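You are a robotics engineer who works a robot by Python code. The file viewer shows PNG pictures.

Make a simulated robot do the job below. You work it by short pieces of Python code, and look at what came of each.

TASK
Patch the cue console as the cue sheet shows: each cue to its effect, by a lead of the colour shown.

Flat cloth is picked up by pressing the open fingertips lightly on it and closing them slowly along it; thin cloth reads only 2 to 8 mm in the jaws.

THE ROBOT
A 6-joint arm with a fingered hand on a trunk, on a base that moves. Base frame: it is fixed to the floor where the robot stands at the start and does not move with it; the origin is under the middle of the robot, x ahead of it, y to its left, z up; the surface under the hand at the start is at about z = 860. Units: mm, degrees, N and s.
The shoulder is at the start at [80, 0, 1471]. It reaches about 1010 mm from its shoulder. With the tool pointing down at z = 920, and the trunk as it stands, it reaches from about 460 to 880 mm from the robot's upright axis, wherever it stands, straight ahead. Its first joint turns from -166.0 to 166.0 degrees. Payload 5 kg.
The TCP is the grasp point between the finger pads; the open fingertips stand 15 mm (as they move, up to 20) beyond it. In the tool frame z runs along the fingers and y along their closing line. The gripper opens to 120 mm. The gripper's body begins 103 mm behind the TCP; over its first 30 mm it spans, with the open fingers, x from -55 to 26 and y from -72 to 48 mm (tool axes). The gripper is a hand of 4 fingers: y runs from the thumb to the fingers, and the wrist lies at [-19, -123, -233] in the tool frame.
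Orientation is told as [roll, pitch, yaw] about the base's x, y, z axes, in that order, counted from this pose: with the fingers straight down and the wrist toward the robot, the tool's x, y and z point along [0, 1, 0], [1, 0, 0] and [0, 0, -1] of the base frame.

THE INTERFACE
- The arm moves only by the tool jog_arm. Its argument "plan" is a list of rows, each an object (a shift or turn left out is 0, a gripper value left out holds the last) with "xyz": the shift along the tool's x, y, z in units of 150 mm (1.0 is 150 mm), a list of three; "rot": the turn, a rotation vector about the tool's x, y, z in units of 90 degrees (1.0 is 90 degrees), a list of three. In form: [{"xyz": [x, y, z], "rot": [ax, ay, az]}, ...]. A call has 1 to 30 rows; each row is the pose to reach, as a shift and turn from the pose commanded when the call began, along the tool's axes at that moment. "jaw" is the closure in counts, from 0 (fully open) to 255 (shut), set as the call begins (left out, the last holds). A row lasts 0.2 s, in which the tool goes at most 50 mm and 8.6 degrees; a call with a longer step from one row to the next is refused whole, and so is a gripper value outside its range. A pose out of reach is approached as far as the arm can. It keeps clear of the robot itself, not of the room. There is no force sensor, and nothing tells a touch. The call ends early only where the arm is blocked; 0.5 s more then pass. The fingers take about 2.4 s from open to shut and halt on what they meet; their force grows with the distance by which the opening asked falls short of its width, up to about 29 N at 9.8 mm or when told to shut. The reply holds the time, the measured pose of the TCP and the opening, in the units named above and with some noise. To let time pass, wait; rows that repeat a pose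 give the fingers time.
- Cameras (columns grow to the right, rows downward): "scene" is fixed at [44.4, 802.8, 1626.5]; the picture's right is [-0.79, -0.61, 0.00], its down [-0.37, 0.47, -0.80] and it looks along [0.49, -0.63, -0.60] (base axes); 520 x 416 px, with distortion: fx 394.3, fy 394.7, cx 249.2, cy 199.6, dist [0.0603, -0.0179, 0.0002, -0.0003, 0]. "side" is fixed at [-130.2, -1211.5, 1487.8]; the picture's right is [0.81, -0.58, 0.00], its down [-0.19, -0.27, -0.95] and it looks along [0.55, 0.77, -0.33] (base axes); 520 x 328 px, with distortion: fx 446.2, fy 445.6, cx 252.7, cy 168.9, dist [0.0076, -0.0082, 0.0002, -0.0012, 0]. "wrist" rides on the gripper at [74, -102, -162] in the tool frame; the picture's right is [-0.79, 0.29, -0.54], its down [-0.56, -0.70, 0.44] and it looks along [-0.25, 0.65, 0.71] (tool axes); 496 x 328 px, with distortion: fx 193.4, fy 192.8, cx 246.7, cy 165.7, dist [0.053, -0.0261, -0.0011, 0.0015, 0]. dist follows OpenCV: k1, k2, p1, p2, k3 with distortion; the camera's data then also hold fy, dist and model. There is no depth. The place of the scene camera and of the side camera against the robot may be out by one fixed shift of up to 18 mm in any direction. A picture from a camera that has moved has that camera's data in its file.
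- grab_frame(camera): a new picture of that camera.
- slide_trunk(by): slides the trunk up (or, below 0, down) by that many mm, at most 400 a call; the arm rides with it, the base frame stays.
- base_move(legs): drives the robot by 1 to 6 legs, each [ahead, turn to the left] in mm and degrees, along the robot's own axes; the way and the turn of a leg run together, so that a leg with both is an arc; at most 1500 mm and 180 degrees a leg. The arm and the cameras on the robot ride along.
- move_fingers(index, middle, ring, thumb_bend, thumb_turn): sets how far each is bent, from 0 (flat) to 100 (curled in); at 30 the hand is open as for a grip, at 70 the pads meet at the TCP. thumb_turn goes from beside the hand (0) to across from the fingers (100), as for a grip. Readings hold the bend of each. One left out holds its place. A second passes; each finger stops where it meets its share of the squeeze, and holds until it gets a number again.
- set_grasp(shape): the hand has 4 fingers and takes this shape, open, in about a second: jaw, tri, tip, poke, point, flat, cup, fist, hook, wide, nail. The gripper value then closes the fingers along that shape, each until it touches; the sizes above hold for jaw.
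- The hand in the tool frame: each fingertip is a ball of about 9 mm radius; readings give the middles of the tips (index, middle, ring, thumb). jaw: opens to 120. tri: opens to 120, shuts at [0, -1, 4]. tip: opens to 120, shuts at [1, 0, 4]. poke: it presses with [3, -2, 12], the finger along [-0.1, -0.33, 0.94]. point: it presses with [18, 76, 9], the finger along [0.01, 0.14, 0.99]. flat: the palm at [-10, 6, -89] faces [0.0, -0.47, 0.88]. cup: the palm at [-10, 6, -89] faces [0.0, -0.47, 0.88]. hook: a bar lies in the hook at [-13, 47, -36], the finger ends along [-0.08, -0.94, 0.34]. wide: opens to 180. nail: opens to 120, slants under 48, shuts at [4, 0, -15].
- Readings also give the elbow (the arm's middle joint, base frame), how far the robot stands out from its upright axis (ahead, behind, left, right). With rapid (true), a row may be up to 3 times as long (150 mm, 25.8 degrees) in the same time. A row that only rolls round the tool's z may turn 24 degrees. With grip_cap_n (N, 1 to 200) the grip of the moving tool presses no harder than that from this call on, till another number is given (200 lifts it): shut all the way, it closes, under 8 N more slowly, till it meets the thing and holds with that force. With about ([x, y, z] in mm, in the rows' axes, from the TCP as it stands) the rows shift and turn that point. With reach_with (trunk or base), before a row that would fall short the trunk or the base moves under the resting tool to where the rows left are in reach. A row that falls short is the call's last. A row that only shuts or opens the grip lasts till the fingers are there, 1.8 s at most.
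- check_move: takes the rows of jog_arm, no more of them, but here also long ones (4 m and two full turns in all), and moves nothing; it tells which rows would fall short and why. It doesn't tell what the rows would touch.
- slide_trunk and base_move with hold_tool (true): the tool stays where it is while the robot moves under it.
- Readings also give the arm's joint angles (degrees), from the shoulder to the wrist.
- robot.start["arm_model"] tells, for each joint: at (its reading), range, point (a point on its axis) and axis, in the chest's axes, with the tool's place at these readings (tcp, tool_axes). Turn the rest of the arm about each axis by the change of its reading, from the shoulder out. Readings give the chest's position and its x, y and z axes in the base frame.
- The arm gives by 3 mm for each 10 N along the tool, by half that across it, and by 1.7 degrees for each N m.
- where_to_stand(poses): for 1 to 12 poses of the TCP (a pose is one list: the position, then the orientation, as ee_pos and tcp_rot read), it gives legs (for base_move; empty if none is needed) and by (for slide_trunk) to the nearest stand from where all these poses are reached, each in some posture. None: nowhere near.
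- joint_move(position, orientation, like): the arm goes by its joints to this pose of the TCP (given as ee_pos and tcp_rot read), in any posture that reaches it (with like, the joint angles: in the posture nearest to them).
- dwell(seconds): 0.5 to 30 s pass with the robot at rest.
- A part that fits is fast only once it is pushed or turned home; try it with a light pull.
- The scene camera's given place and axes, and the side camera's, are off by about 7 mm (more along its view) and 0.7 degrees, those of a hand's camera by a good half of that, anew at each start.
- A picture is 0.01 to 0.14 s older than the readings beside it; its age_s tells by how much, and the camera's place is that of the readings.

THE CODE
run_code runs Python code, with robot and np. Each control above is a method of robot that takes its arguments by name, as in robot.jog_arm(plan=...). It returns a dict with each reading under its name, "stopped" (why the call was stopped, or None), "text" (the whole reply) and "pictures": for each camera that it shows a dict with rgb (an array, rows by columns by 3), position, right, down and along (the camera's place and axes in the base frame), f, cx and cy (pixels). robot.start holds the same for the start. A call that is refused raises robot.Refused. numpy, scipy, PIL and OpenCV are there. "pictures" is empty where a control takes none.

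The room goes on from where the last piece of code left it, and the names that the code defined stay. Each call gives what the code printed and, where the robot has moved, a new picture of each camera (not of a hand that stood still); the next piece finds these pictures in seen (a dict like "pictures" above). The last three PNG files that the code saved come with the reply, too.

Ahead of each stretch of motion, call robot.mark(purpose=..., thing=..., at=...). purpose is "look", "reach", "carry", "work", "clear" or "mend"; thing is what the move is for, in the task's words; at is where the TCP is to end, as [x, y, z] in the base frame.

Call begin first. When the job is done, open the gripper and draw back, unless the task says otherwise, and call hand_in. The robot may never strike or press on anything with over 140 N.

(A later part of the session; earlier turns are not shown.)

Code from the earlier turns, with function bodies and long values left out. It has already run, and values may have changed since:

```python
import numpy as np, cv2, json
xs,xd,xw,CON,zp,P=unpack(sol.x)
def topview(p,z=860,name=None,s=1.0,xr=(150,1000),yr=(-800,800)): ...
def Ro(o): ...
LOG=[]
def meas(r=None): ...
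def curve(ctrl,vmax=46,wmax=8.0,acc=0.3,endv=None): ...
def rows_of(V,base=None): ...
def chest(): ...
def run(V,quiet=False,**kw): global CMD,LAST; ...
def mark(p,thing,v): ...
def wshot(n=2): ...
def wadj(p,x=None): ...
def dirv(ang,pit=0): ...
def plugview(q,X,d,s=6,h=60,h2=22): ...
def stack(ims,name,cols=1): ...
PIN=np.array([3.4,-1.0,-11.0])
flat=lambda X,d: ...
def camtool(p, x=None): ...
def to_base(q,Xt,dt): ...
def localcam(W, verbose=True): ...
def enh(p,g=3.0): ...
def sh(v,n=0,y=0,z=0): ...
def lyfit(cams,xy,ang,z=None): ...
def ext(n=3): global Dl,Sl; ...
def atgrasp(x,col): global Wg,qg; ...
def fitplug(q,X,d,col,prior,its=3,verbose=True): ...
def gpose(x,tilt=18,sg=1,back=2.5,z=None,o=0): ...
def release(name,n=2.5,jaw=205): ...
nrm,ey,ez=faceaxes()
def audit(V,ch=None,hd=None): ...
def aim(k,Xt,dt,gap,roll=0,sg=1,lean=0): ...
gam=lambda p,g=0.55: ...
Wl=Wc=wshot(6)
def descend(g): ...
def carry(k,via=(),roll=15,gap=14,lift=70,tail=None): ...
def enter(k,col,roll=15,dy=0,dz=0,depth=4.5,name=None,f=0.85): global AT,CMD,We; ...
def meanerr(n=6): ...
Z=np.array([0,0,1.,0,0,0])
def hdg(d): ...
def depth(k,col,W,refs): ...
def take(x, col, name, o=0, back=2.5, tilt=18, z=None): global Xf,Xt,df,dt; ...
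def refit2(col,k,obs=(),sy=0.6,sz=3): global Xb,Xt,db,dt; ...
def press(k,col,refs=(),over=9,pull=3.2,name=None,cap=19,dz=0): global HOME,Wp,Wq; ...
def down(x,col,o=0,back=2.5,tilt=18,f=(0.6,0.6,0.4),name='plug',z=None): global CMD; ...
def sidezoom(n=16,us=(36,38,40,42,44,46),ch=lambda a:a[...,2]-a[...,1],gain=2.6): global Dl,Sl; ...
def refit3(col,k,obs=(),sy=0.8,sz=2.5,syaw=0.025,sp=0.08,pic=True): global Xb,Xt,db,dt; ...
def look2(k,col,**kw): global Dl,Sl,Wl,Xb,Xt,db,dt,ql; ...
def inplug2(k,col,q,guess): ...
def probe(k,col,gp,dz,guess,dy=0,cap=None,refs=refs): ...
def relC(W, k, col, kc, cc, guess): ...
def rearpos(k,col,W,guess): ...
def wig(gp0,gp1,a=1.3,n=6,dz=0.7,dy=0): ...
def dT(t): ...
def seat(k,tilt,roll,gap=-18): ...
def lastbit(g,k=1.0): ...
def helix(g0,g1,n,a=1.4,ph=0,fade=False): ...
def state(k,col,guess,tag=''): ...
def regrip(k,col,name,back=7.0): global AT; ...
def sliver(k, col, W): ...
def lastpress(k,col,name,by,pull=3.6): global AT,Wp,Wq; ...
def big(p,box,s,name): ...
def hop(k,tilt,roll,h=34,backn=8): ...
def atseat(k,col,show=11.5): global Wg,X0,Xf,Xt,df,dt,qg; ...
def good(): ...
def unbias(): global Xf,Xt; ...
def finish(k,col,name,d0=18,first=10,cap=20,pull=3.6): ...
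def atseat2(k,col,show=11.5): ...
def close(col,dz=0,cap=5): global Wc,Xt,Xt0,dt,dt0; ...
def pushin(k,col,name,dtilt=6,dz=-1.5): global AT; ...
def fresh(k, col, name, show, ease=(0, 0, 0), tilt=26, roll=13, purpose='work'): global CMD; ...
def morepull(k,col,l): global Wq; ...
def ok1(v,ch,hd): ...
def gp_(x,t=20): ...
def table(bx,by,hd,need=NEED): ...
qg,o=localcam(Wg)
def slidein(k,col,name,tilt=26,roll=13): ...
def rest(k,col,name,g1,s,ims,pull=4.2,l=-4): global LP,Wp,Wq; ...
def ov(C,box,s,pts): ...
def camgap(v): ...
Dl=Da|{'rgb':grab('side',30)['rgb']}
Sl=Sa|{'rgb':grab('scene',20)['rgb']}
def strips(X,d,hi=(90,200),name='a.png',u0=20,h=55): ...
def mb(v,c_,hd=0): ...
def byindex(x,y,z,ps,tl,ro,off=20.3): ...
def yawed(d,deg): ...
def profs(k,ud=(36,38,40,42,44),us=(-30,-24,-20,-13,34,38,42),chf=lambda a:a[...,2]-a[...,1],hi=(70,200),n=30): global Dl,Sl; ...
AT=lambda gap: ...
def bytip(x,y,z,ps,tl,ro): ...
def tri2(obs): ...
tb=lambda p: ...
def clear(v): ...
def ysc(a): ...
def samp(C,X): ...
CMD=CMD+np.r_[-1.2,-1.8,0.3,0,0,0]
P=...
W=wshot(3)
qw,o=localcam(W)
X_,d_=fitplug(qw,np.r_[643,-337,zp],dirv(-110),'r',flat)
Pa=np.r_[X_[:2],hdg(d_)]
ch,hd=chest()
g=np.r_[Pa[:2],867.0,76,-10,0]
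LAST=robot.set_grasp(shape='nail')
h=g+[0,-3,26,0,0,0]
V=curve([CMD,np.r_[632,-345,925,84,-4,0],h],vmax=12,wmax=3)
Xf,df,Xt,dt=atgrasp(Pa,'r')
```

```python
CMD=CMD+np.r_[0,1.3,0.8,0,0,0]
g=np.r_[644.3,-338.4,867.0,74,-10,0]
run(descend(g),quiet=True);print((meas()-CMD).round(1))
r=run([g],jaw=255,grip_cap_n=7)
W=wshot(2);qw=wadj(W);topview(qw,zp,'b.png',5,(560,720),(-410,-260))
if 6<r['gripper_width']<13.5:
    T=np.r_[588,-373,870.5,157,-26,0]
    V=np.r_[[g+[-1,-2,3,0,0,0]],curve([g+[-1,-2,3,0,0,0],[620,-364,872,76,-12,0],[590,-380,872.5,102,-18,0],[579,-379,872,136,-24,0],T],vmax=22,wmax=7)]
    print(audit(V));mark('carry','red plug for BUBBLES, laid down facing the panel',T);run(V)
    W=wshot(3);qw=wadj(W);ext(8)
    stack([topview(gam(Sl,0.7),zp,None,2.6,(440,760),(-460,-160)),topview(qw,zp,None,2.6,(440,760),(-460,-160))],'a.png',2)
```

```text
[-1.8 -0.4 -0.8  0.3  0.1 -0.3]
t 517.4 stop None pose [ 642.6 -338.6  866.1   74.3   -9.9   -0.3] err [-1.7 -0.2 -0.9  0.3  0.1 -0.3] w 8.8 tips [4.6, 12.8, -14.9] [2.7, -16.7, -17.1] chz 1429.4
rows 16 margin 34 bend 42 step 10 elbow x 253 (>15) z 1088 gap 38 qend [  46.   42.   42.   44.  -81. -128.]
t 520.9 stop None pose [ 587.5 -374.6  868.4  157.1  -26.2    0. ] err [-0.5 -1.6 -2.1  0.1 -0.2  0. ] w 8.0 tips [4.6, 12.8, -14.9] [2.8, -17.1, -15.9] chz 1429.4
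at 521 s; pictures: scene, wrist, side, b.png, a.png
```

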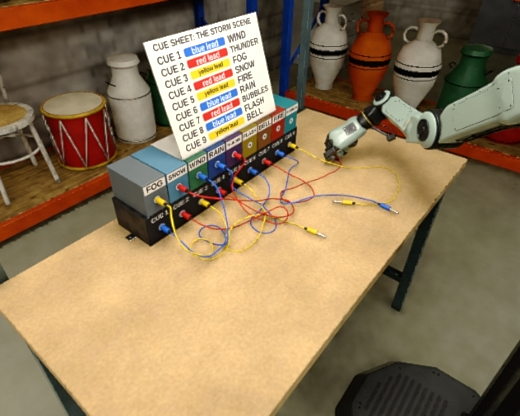

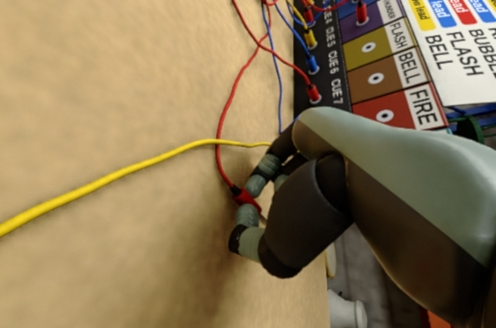

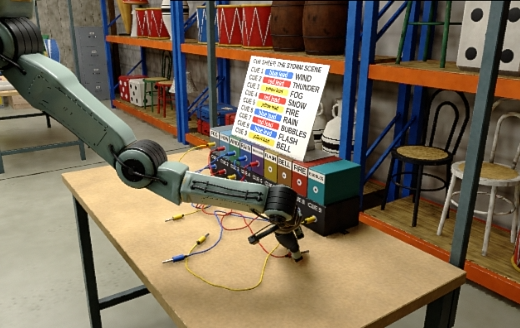

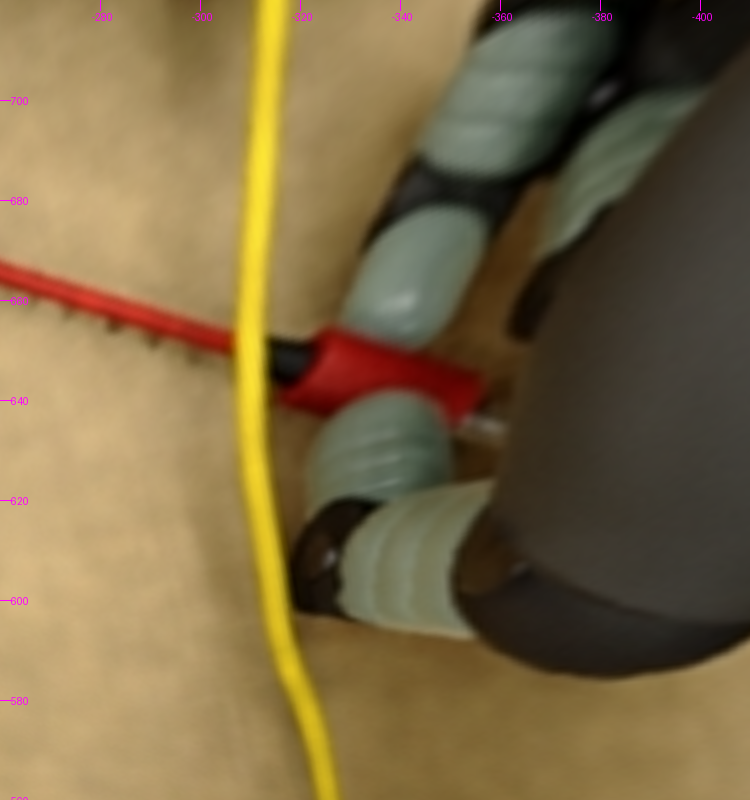

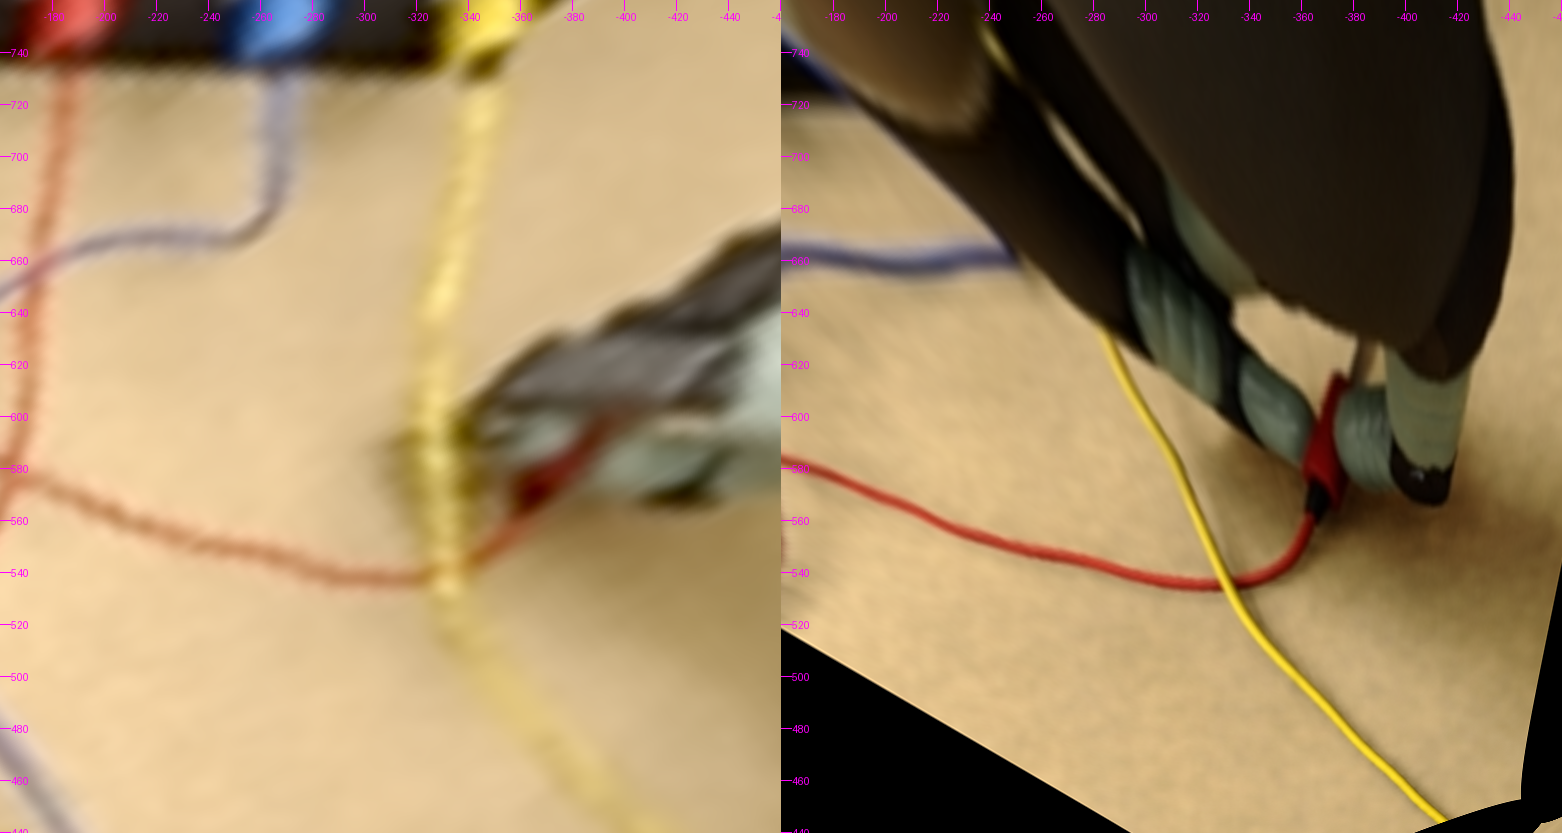

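```python
c=CMD+[0,0,0.3,0,0,0];mark('clear','red plug for BUBBLES',c+30*Z);run([c,c],jaw=200,quiet=True)
u0=np.r_[-Ro(CMD[3:])[:,2],0,0,0]
V=curve([CMD,CMD+u0*24,[576,-378,918,140,-14,0],[574,-385,922,100,2,0],[574,-385,920,55,14,0]],vmax=30,wmax=8.3);print(audit(V))
mark('reach','red plug for BUBBLES',np.r_[580,-380,866,-45,20,0]);run(V)
W=wshot(3);qw,o=localcam(W);ext(8)
stack([topview(gam(Sl,0.7),zp,None,4,(490,690),(-460,-270)),topview(gam(Dl,0.7),zp,None,4,(490,690),(-460,-270)),topview(qw,zp,None,4,(490,690),(-460,-270))],'a.png',3)
```

```text
rows 16 margin 30 bend 47 step 10 elbow x 237 (>15) z 1081 gap 116 qend [ 43.  26.  79.  17. -69.  -4.]
t 526.8 stop None pose [ 574.1 -384.3  919.3   55.2   14.    -0.4] err [ 0.1  0.7 -0.7  0.2  0.  -0.4] w 26.5 tips [3.3, 22.6, -15.5] [2.8, -22.9, -16.4] chz 1429.4
 no sockets seen
at 527 s; pictures: scene, wrist, side
```

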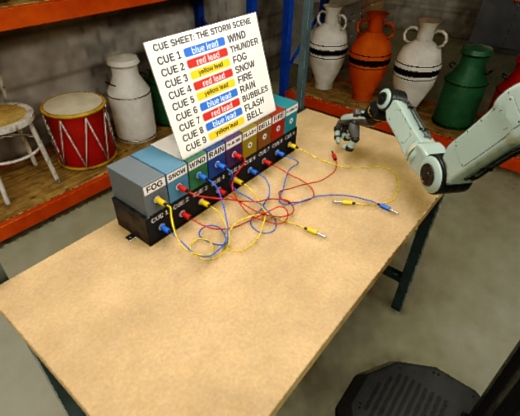

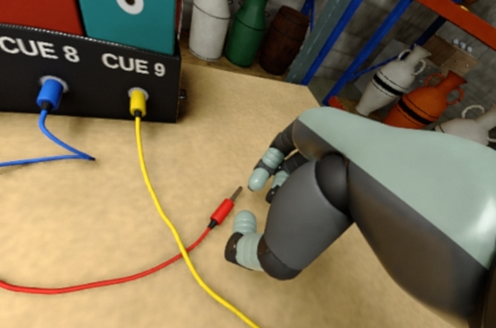

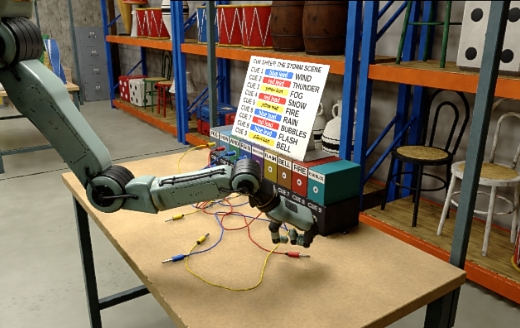

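```python
x0=lyfit([qw,Dl],(588,-375),-40);X_,d_=fitplug(qw,np.r_[x0[:2],zp],dirv(x0[2]),'r',flat);Pa=np.r_[X_[:2],hdg(d_)];print(x0,Pa)
g=gpose(Pa,20,back=3.5,z=866.2);h=g+24*Z;print(camgap(g),audit([g]))
V=curve([CMD,np.r_[(CMD[:2]+h[:2])/2,918,10,20,0],h+[0,0,12,6,0,0],h],vmax=30,wmax=8.3);print(audit(V))
if camgap(g)>12 and 'OUT' not in audit([g]):
    run(V,jaw=203);print(take(Pa,'r','red plug for BUBBLES',z=866.2,back=3.5,tilt=20));plugview(enh(camtool(Wc),1.0),Xt,dt,s=7,h=65,h2=40).save('b.png')
```

```text
fit cost 1.0 pin n=2 rms 0.05 body n=0 w 0.0 tip 44.0 front 16.0 rear -16.5
[ 586.76 -373.83  -48.42] [ 585.21 -376.95  -40.43]
46.526947936002216 rows 1 margin 30 bend 53 step 0 elbow x 326 (>15) z 1117 gap 77 qend [ 21.  35.  53. -41. -85. 119.]
rows 14 margin 27 bend 58 step 11 elbow x 228 (>15) z 1063 gap 77 qend [ 21.  34.  58. -41. -88. 116.]
t 530.0 stop None pose [ 581.4 -374.8  890.   -40.3   20.5    0.2] err [-1.1 -0.2 -0.2  0.1  0.5  0.2] w 25.5 tips [4.4, 22.6, -15.5] [2.5, -22.2, -15.4] chz 1429.4
 no sockets seen
 fit cost 0.4 pin n=10 rms 0.05 body n=2 w 13.4 tip 45.5 front 15.6 rear -13.6
 plug [ 587.3  -371.25  867.17] ang -48.5 in tool [-1.14 -6.55 10.97] [20.39  8.21]
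 hand err [-1.4  1.4 -0.9]
t 531.5 stop None pose [ 586.2 -370.2  866.8  -48.2   20.1    0.2] err [ 1.2 -1.6  0.6  0.3  0.1  0.2] w 25.5 tips [4.4, 22.6, -15.5] [2.5, -22.2, -15.4] chz 1429.4
 no sockets seen
 fit cost 0.1 pin n=2 rms 0.00 body n=3 w 13.8 tip 45.6 front 15.6 rear -16.2
 plug [ 585.56 -372.25  867.17] ang -48.5 in tool [ 6.7  -0.28 -9.7 ] [20.03  0.26]
 fit cost 0.3 pin n=2 rms 0.08 body n=3 w 13.8 tip 45.4 front 15.7 rear -16.2
 closed w 9.5 [5.0, 12.5, -14.5] [2.9, -18.6, -16.6] in tool [  7.3   -3.92 -10.76] [20.01 -1.8 ] ym -4.0 hz 13.2/12.6
True
at 533 s; pictures: scene, wrist, side, b.png
```

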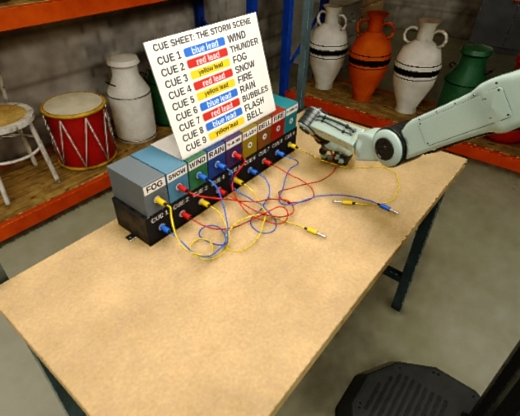

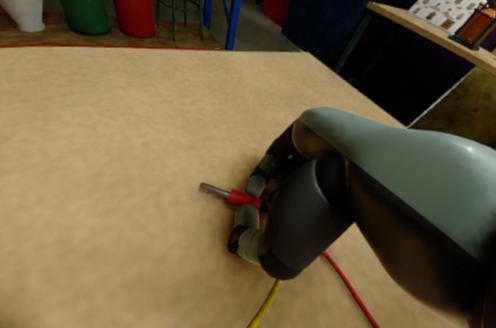

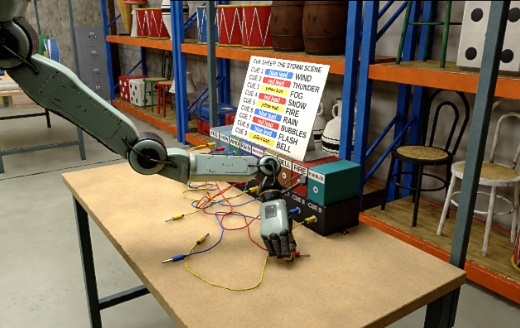

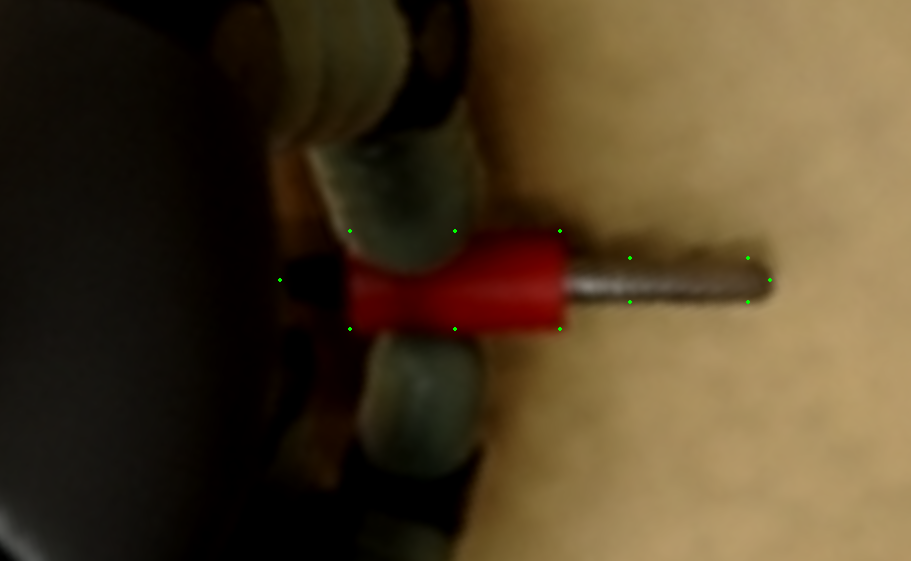

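```python
k='E9';e=aim(k,Xt,dt,31,15);V,pi=carry(k,via=[],lift=60,tail=[sh(e,-55,-25,-8)+[0,0,0,-10,0,-3],sh(e,-20,0,1)]);print(audit(V),min(camgap(v) for v in V))
mark('carry','red plug into BUBBLES',pi);run(V,grip_cap_n=10);look2(k,'r');profs(k,chf=lambda a:a[...,0]-a[...,1],hi=(140,200))
```

```text
rows 14 margin 20 bend 46 step 10 elbow x 295 (>15) z 1093 gap 60 qend [ 22.  36.  77. -16. -90.  77.] 32.39705306017754
t 536.4 stop None pose [ 672.6 -294.9  996.    -2.9   19.6   15.1] err [-0.5 -1.6 -1.1  0.1  0.1  0.1] w 7.7 tips [5.0, 11.2, -12.7] [2.5, -17.1, -15.6] chz 1429.4
 sockets ['E8', 'E9'] shift [-0.59  1.48  0.75 -0.01 -0.01  0.  ] cost 1.3
 fit cost 2.1 pin n=11 rms 0.05 body n=3 w 13.4 tip 46.7 front 15.5 rear -16.2
 ym -3.9 in hand [ 7.44 -3.99 -9.54] [15.37 -1.64] tip rel socket [-14.59  -3.14   1.  ] yaw,pitch [-1.27  4.5 ]
 hand err [-1.  -2.5 -1.5]
e2 [ 0.05 -0.51 -0.86]
e2 [-0.09 -0.53  0.84]
[-8 -7 -6 -5 -4 -3 -2 -1  0  1  2  3  4  5  6  7  8]
36 [17 15 14 15 16 16 16 17 17 17 15 14 13 12 12 12 12] [6 6 6 6 6 6 6 6 6 6 5 5 5 5 5 5 5]
38 [18 17 16 15 15 15 15 15 16 15 14 13 12 11 11 11 10] [6 6 6 6 6 6 6 5 5 5 5 4 4 3 2 1 1]
40 [16 16 14 13 12 10 10 11 12 13 13 11  9  8  8  8  9] [ 6  6  6  6  6  5  5  5  4  3  2  1  0 -1 -2 -3 -4]
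42 [10  9  8  8  8 10 10 10  9  8  7  7  8 10 13 17 22] [  5   5   5   5   5   4   4   3   1   0  -1  -3  -4  -6  -9 -11 -13]
44 [ 7  9 10  9  9 10 11 14 16 20 23 22 23 26 28 34 42] [  3   3   4   3   3   3   2   1   0  -2  -4  -7  -9 -12 -15 -17 -20]
ring [56.4  0.1]
[-8 -7 -6 -5 -4 -3 -2 -1  0  1  2  3  4  5  6  7  8]
-30 [155 155 155 151 139 124 107  96  97 114 132 146 147 139 124 103  85] [38 40 42 43 46 47 49 49 49 48 46 42 38 35 32 28 24]
-24 [161 160 154 144 128 107  83  67  57  57  70  93 110 113 101  85  65] [35 35 35 36 36 37 36 36 35 33 31 29 27 22 19 17 14]
-20 [162 165 166 157 135 106  75  48  26  22  29  43  56  66  70  70  69] [33 33 32 31 30 29 28 26 25 23 22 20 18 16 15 11  9]
-13 [130 108  87  66  48  35  28  25  21  16  15  21  26  31  35  39  45] [33 32 31 29 27 25 24 22 21 20 20 19 18 17 15 13 11]
34 [164 165 162 152 134 111  89  78  78  89 104 124 139 151 155 155 156] [13 14 15 15 14 14 13 13 14 15 17 19 21 23 25 27 29]
38 [ 85  94 102 101  94  83  70  64  70  84 103 121 135 144 152 159 162] [-8 -6 -4 -3 -3 -2  0  2  4  6  9 12 14 17 20 23 26]
42 [ 51  51  50  48  45  43  43  48  56  67  77  88 101 113 125 134 139] [-31 -29 -27 -25 -23 -21 -18 -15 -12  -9  -6  -3   0   4   7  11  14]
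ring [60.4 -3.7]
at 536 s; pictures: scene, wrist, side, b.png, a.png
```

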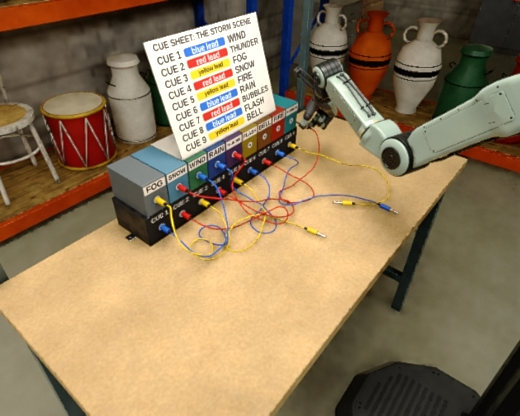

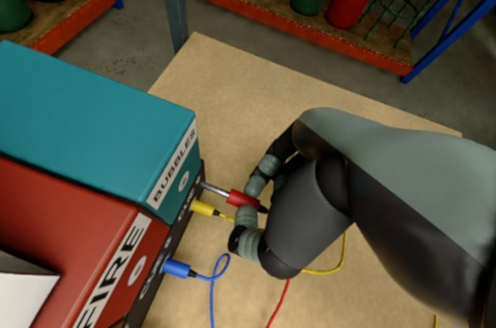

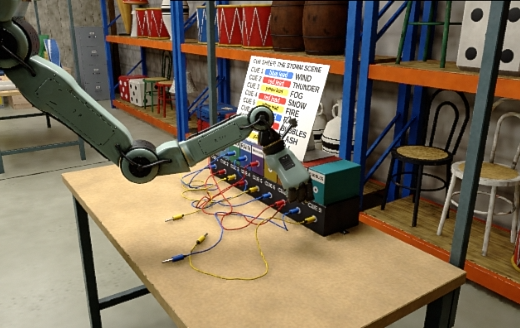

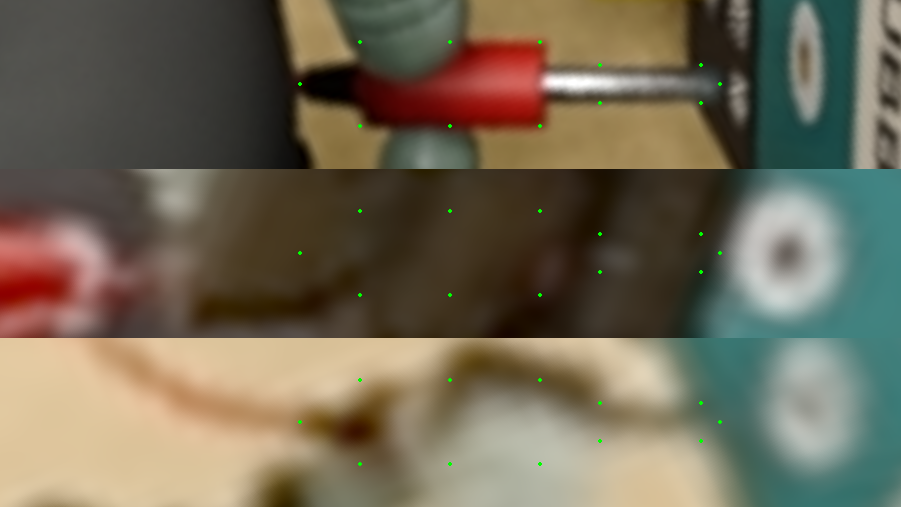

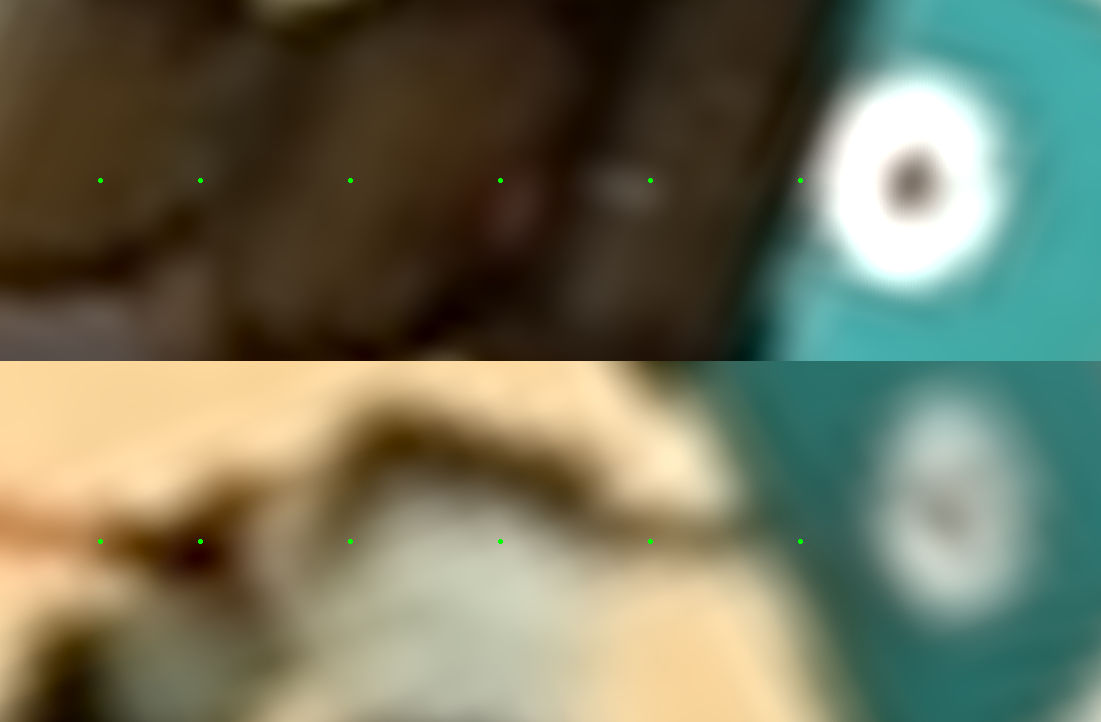

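```python
refit3('r',k,[(Sl,-20,0.3,0.6),(Sl,36,-0.3,0.5)],pic=False)
enter(k,'r',roll=15,name='red plug into BUBBLES',f=0.6);print(camgap(AT(-4.5)),camgap(AT(-21.3)),AT(-21.3))
```

```text
fit cost 2.0 pin n=11 rms 0.05 body n=3 w 13.4 tip 46.7 front 15.5 rear -16.2
 ym -3.9 in hand [ 7.51 -4.02 -9.59] [16.01 -1.27] tip rel socket [-14.51  -3.27   0.51] yaw,pitch [-1.46  3.79]
  rows 1 margin 27 bend 63 step 0 elbow x 372 (>15) z 1165 gap 19 qend [ 20.  44.  63. -17. -88.  77.]
t 537.9 stop None pose [ 692.2 -292.   998.4   -2.1   15.9   15.2] err [1.2 2.1 0.1 0.4 0.2 0.2] w 7.7 tips [5.0, 11.2, -12.7] [2.5, -17.1, -15.6] chz 1429.4
  entered slip 0.0 side [0.2 0.2] pin [0.1 0.2 0.3 0.4] showing 24.9 (hc 18) abs 22.7 load [ 0.6  1.1 -0.9] w 7.7
60.28670019080812 43.490046588123505 [ 707.82 -294.45  998.3    -2.46   15.67   14.95]
at 538 s; pictures: scene, wrist, side, a.png
```

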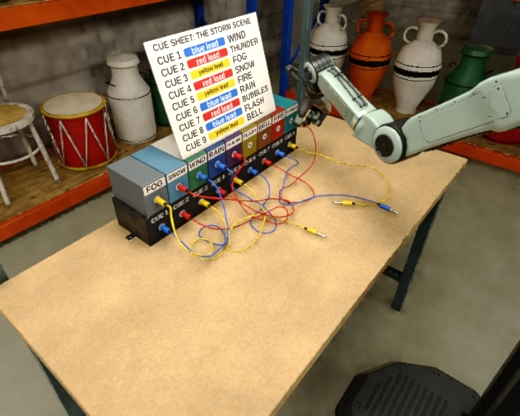

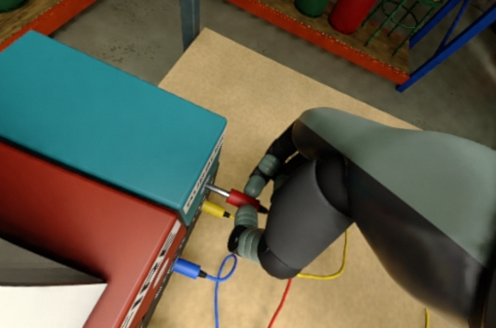

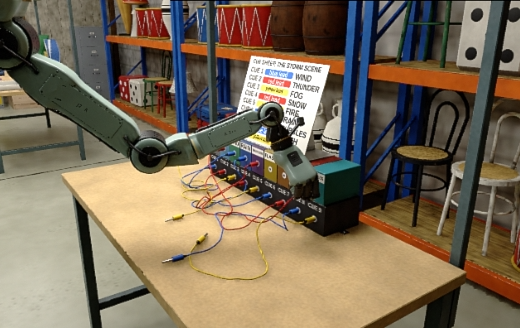

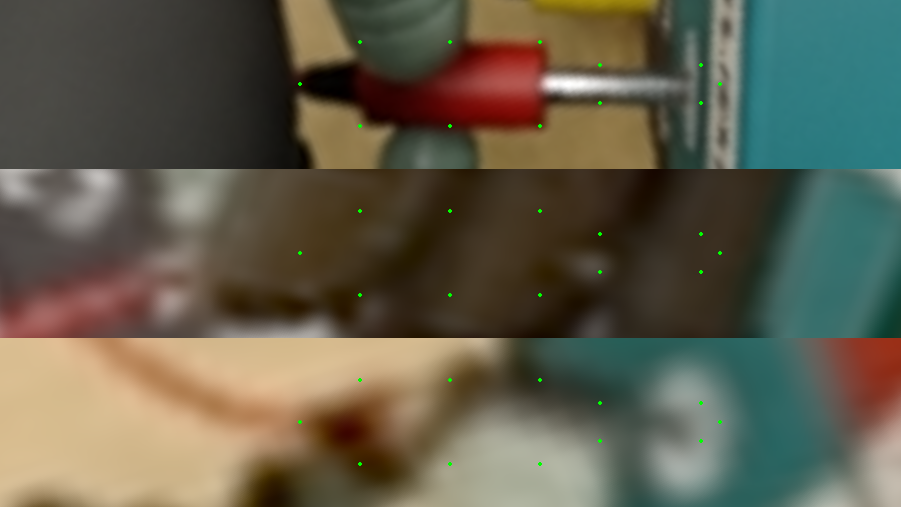

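```python
CMD=CMD+np.r_[0.6,1.0,0,0,0,0]
AT0=AT;AT=lambda gap:AT0(gap)+np.r_[0,0,0.3,0,5*np.clip((-gap-8)/11,0,1),0]
print(slidein(k,'r','red plug in BUBBLES',tilt=26,roll=14))
```

```text
slid in showing 14.9 (front says 15.7) load [-2.6  0.8  0.1] [-1.9  0.4  0.2] in tool [  3.3  -3.1 -10.6] w 7.6
 sockets ['E8'] shift [ 0.43  1.7  -0.02 -0.02  0.01 -0.01] cost 1.1
 fit cost 0.0 pin n=0 rms 0.00 body n=2 w 13.5 tip nan front 15.7 rear -17.4
 off [ 1.5  0.3 -0. ] hdg -1.1 in tool [  9.53  -3.73 -10.06] [26.09  0.35] he [-0.7 -1.1 -0.2]
 unbiased [  8.44  -3.74 -10.59]
t 542.9 stop None pose [ 703.  -292.2  996.6   -0.9   26.1   13.9] err [ 0.4 -1.6  0.   0.2  0.1 -0.1] w 9.3 tips [4.9, 12.5, -14.7] [3.7, -16.6, -16.9] chz 1429.7
 fix [1.  1.6 0. ] depth 15.4 rows 2 margin 34 bend 70 step 1 elbow x 343 (>15) z 1133 gap 10 qend [ 20.  39.  70. -16. -80.  81.]
  half showing 11.2 (front says 10.9) load [-5.8 -2.7  0.2] [-4.9 -3.  -0.3] in tool [  6.2  -2.1 -11.7] w 8.3
  pressed showing -0.7 (front says 0.1) load [-5.9 -1.5  0.8] [-5.5 -2.   1.3] in tool [  5.1  -2.1 -11.6] w 8.4
  pulled showing 0.0 (front says 0.6) load [ 1.5 -0.8  1.5] [ 2.5 -1.4  1.3] in tool [  6.8  -1.2 -10.2] w 8.0
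True
at 548 s; pictures: scene, wrist, side, b.png, a.png
```

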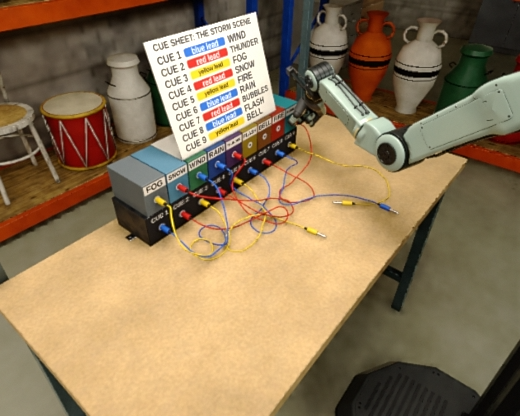

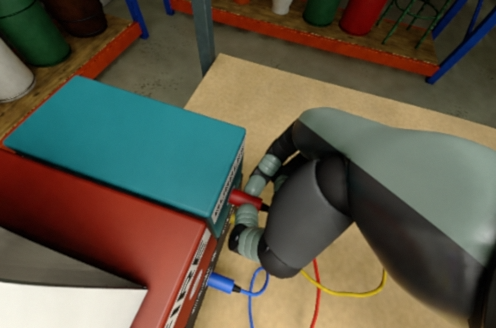

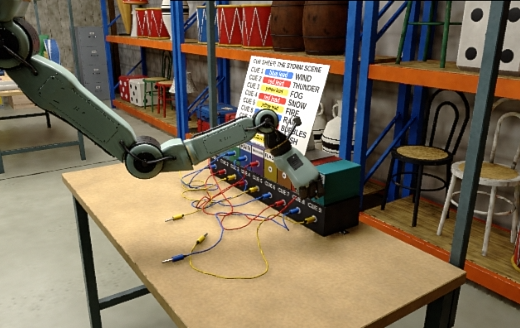

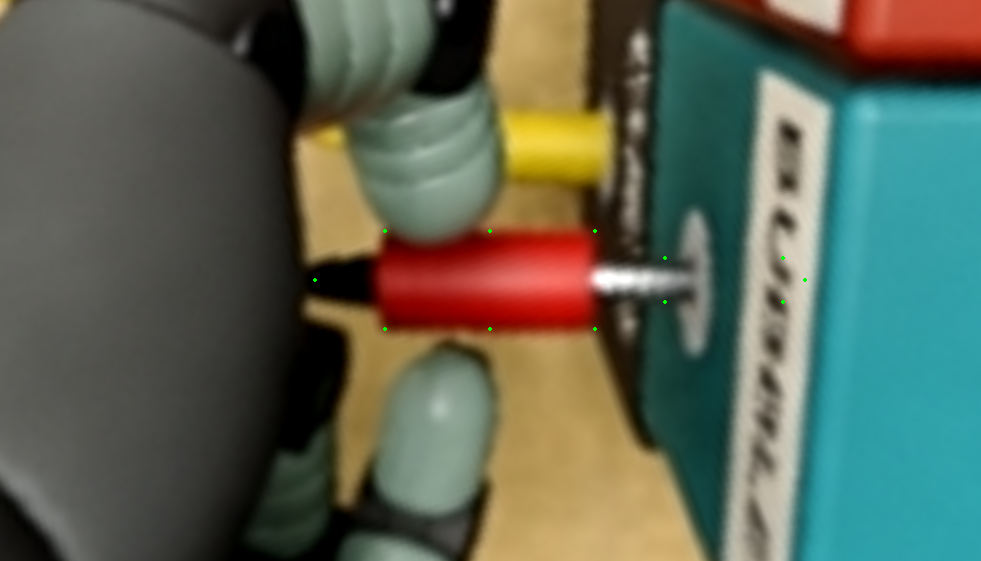

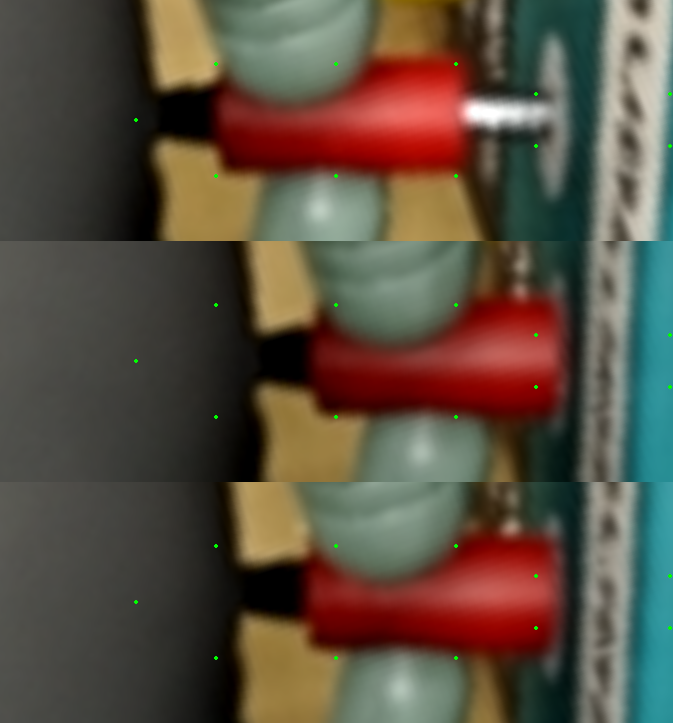

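```python
release('red plug in BUBBLES',2.0,jaw=203)
ext(16)
stack([topview(gam(Sl,0.8),zp,None,4,(250,480),(-300,-100)),topview(gam(Dl,0.8),zp,None,4,(250,480),(-300,-100))],'a.png',2)
b1=lyfit([Sl,Dl],(319.6,-208.6),163);y2=lyfit([Sl,Dl],(420,-154),39);print(b1,y2)
big(gam(Dl,0.8),(150,175,320,295),7,'b.png')
ch,hd=chest();print(LAST['trunk travel left (down, up)'])
g=gpose(b1,20,back=3.5,z=866.2);print([(zc,mb(g,np.r_[ch[:2],zc]),mb(g+24*Z,np.r_[ch[:2],zc])) for zc in (1520,1540,1560)])
```

```text
[ 317.9  -206.02  174.83] [ 419.41 -152.12   36.07]
[-709.0, 131.0]
[(1520, (-3, 62), (-7, 67)), (1540, (1, 56), (-4, 63)), (1560, (5, 50), (0, 58))]
at 548 s; pictures: scene, wrist, side, a.png, b.png
```

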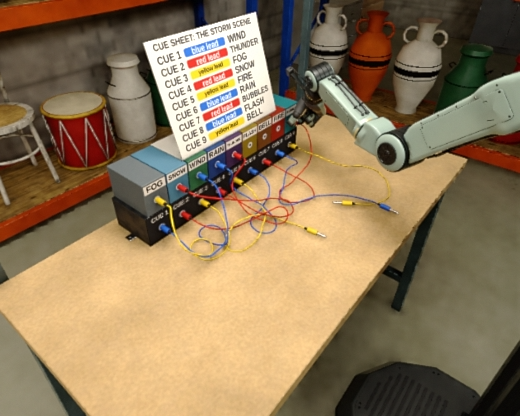

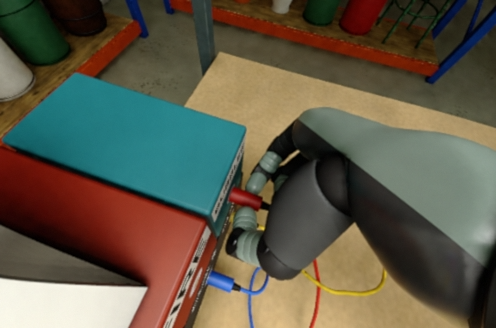

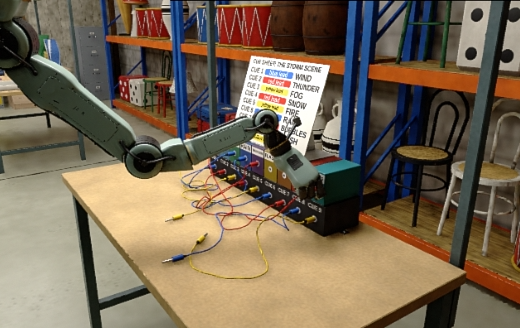

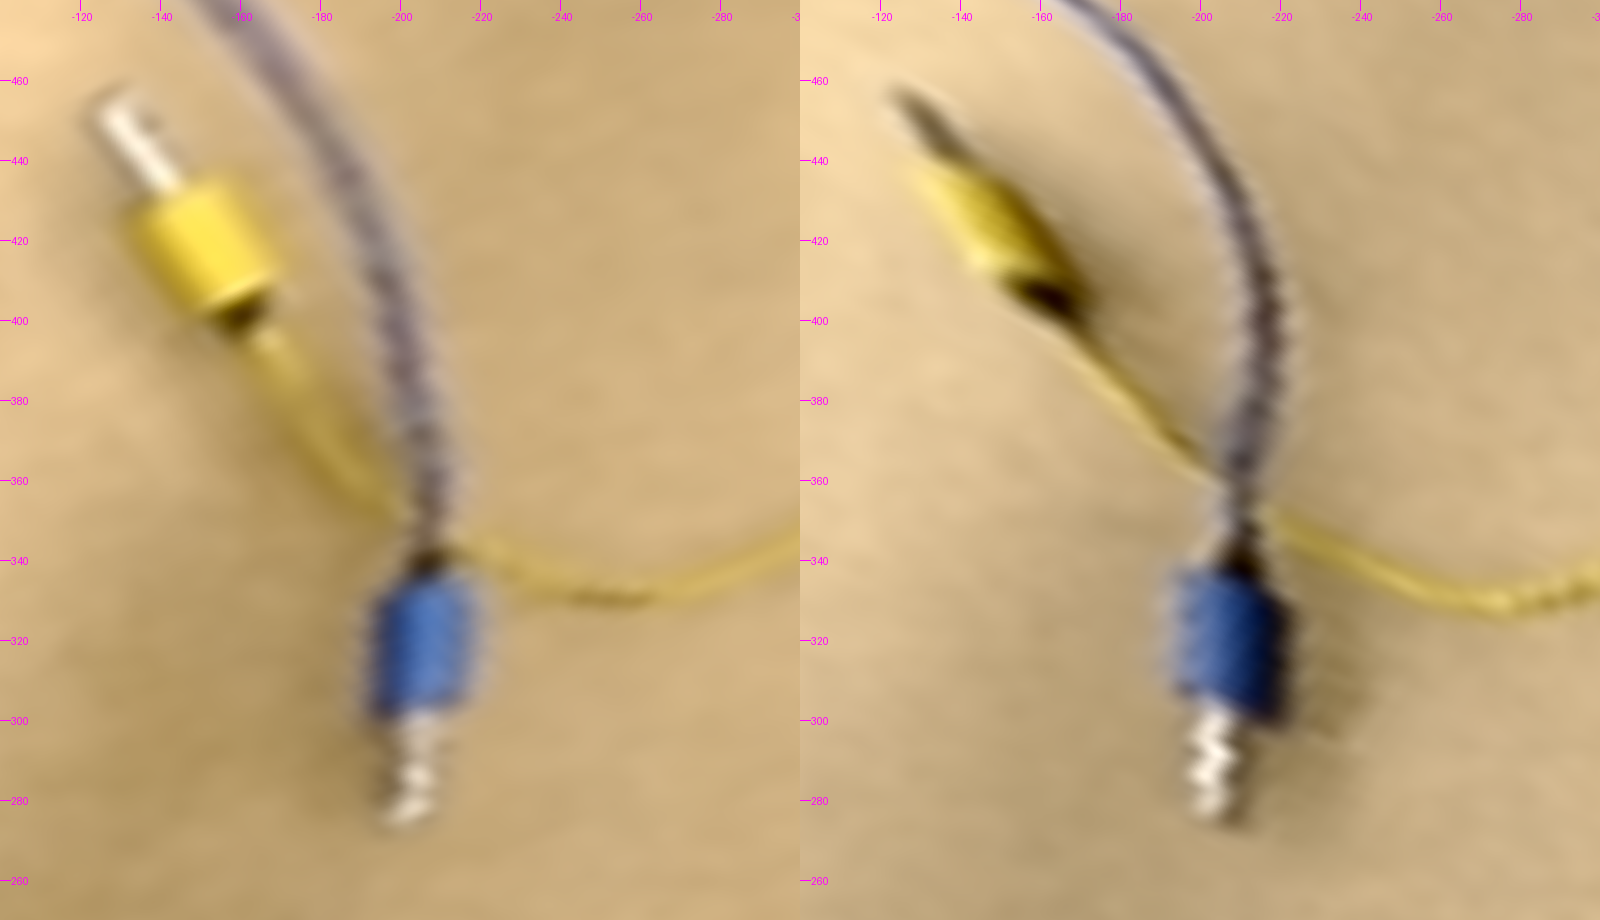

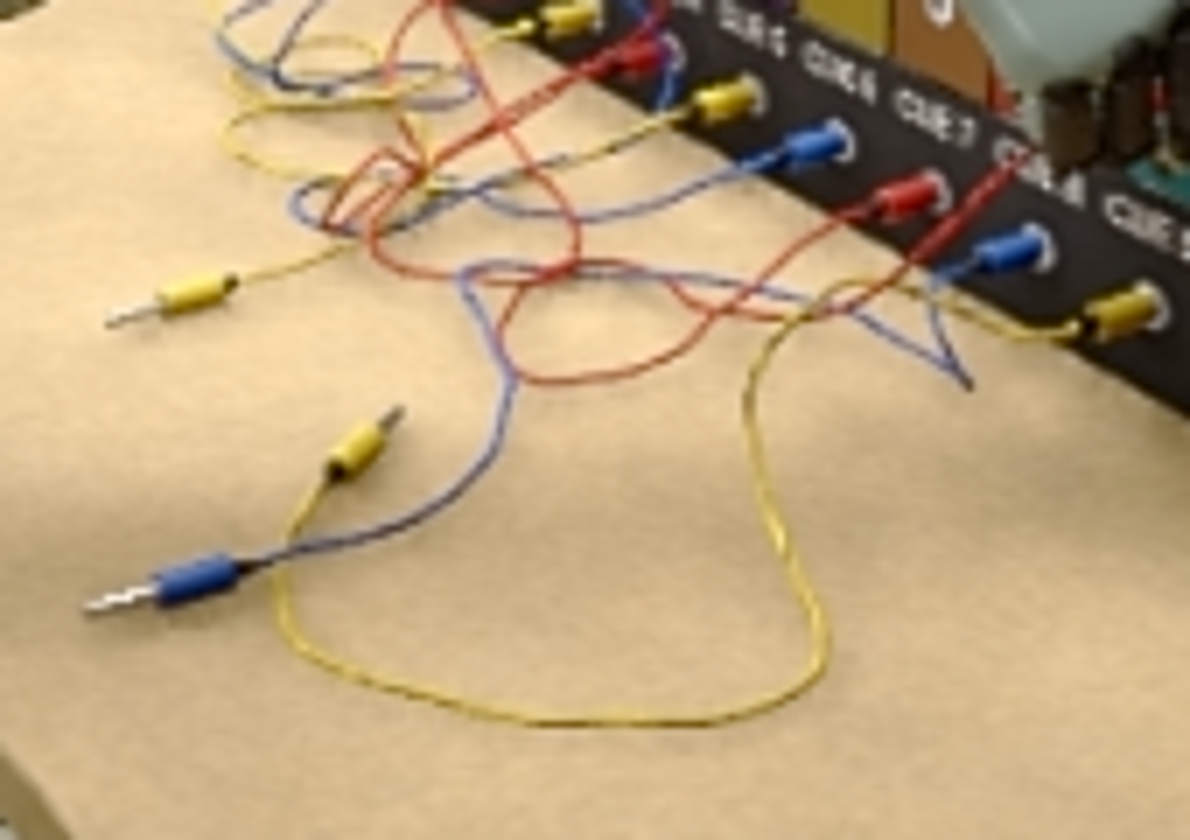

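```python
print(LAST['gripper_width'],LAST['fingertips'])
c0=CMD.copy();u0=np.r_[-Ro(CMD[3:])[:,2],0,0,0];m=np.r_[500,-235,985,62,24,5]
V1=curve([c0,sh(c0+u0*22,-3),sh(c0+u0*50,-40),[570,-260,1015,35,26,8],m],vmax=44,wmax=8.3)
g=gpose(np.r_[b1[:2],170.],20,back=2,z=866.2);h=g+[4,0,22,-4,0,0]
V2=curve([m,[420,-220,950,108,20,2],h+[25,0,18,-16,0,0],h],vmax=44,wmax=8.3);c_=ch+[0,0,130]
print(audit(V1),audit([m],c_,hd),audit(V2,c_,hd),sep='\n')
```

```text
12.5 [[5.4, 13.7, -15.4], [-10.8, -3.5, -68.2], [-33.5, -5.3, -78.8], [3.8, -17.5, -17.1]]
rows 11 margin 23 bend 75 step 10 elbow x 177 (>15) z 1041 gap 25 qend [ 41.  13. 109.  26. -92.   4.]
rows 1 margin 42 bend 93 step 0 elbow x 152 (>15) z 1162 gap 193 qend [ 41.   8.  93.  27. -73.  -5.]
rows 15 margin 2 bend 59 step 9 elbow x 152 (>15) z 1162 gap 197 qend [  44.   20.   59.   25. -113. -110.]
at 548 s; pictures: none, as the robot has not moved
```

```python
r=robot.grab_frame(camera='wrist');print({k_:r.get(k_) for k_ in ('gripper_width','fingertips','bend','ee_pos','clock')});print(LOG[-1][1]['text']);print(LOG[-2][1]['clock'])
big({'rgb':np.asarray(r['pictures']['wrist']['rgb']).astype(float)},(200,140,310,270),7,'a.png')
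```

```text
{'gripper_width': None, 'fingertips': None, 'bend': None, 'ee_pos': None, 'clock': None}
clock: 548.4
ee_pos: [718.8, -288.8, 984.8]
tcp_rot: [26.0, 14.0, -90.7]
gripper_width: 12.5
shape: nail
bend: [74.0, 100.0, 100.0, 48.0, 100.0]
fingertips: [[5.4, 13.7, -15.4], [-10.8, -3.5, -68.2], [-33.5, -5.3, -78.8], [3.8, -17.5, -17.1]]
joint angles: [20.6, 38.1, 0.0, 71.4, -15.7, -80.6, 80.3]
elbow: [291.1, -98.0, 1130.4]
joints allow a turn about the tool's z of: [50.0, -140.0]
trunk travel left (down, up): [-709.0, 131.0]
robot x, y, heading: [-54.7, -0.1, 0.1]
stands out: [786.0, 296.0, 338.0, 365.0]
chest position: [-55.7, -0.3, 1429.8]
chest axes: [[1.0, 0.0002, 0.0], [-0.0002, 1.0, 0.0002], [0.0, -0.0002, 1.0]]
547.5
at 548 s; pictures: a.png
```

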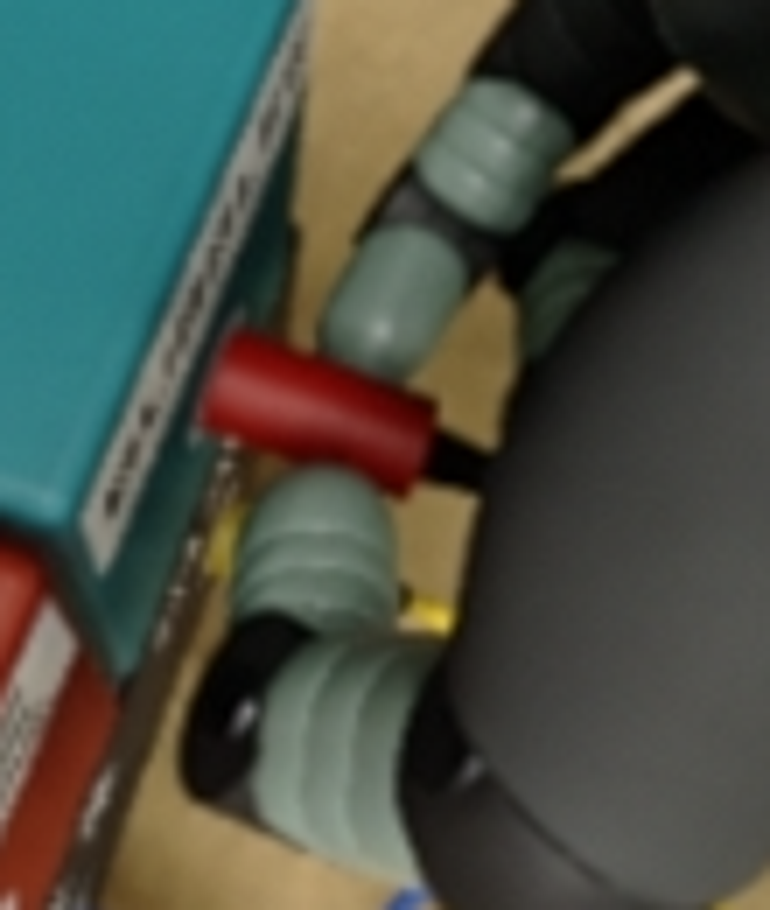

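```python
mark('clear','red plug in BUBBLES',V1[2]);r=run([CMD],jaw=197);print(r['bend'])
```

```text
t 549.0 stop None pose [ 717.5 -290.1  995.8   -0.8   26.1   14. ] err [ 0.   0.9 -0.8  0.3  0.1  0. ] w 27.4 tips [3.9, 23.4, -13.8] [3.2, -23.9, -17.1] chz 1429.8
[71.0, 94.0, 96.0, 48.0, 100.0]
at 549 s; pictures: scene, wrist, side
```

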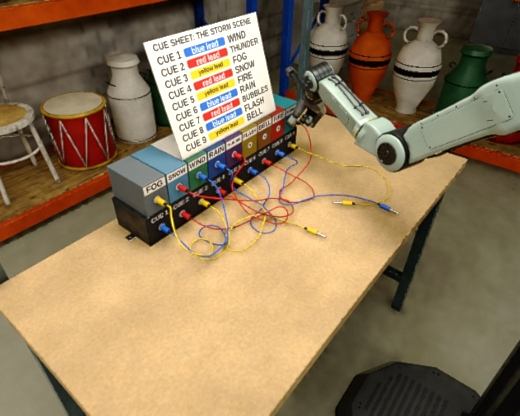

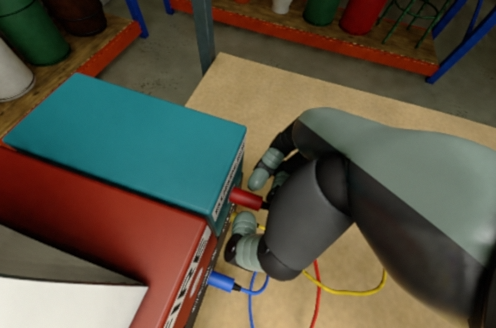

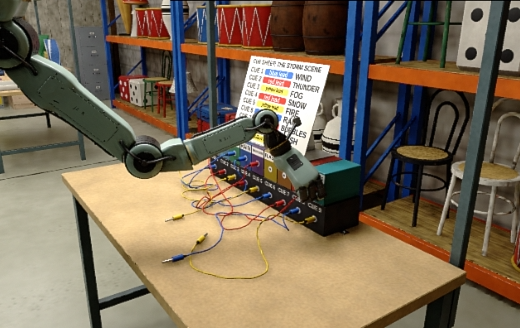

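```python
mark('reach','blue plug for FLASH',g);run(V1,jaw=203)
d=min(130,LAST['trunk travel left (down, up)'][1]);LAST=robot.slide_trunk(by=d,hold_tool=True);print(LAST['stopped'],LAST['chest position'],(meas()-CMD).round(1),LAST['clock'])
t=robot.check_move(plan=rows_of(V2))['text'];print(t[:120])
if 'every row' in t and np.abs(meas()-CMD).max()<8:
    run(V2);Xf,df,Xt,dt=atgrasp(b1,'b');print('he',to_base(qg,PIN,nrm)[0]-CMD[:3]);topview(enh(qg,1.2),zp,'a.png',6,(250,400),(-290,-140))
```

```text
t 551.6 stop None pose [ 500.7 -237.4  984.8   62.    24.3    4.8] err [ 0.7 -2.4 -0.2  0.   0.3 -0.2] w 24.6 tips [3.9, 22.0, -13.2] [3.6, -21.8, -18.0] chz 1429.8
None [-55.1, -1.1, 1558.2] [ 0.6 -2.1 -0.4  0.1  0.2 -0.1] 554.2
every row is in reach
fingertips at the last pose, as now bent (base frame): [[330.0, -186.0, 891.0], [351.0, -218.0, 92
t 557.6 stop None pose [ 323.2 -209.4  888.2  166.1   19.8   -0.1] err [-0.7 -3.  -0.   0.1 -0.2 -0.1] w 24.6 tips [3.9, 22.0, -13.2] [3.6, -21.8, -18.0] chz 1558.2
 no sockets seen
 fit cost 1.8 pin n=2 rms 0.05 body n=3 w 13.6 tip 46.4 front 15.5 rear -16.3
 plug [ 317.51 -205.63  867.17] ang 175.3 in tool [ 1.07 -2.43 10.47] [19.89 -9.19]
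he [-1.06  0.83 -0.05]
at 558 s; pictures: scene, wrist, side, a.png
```

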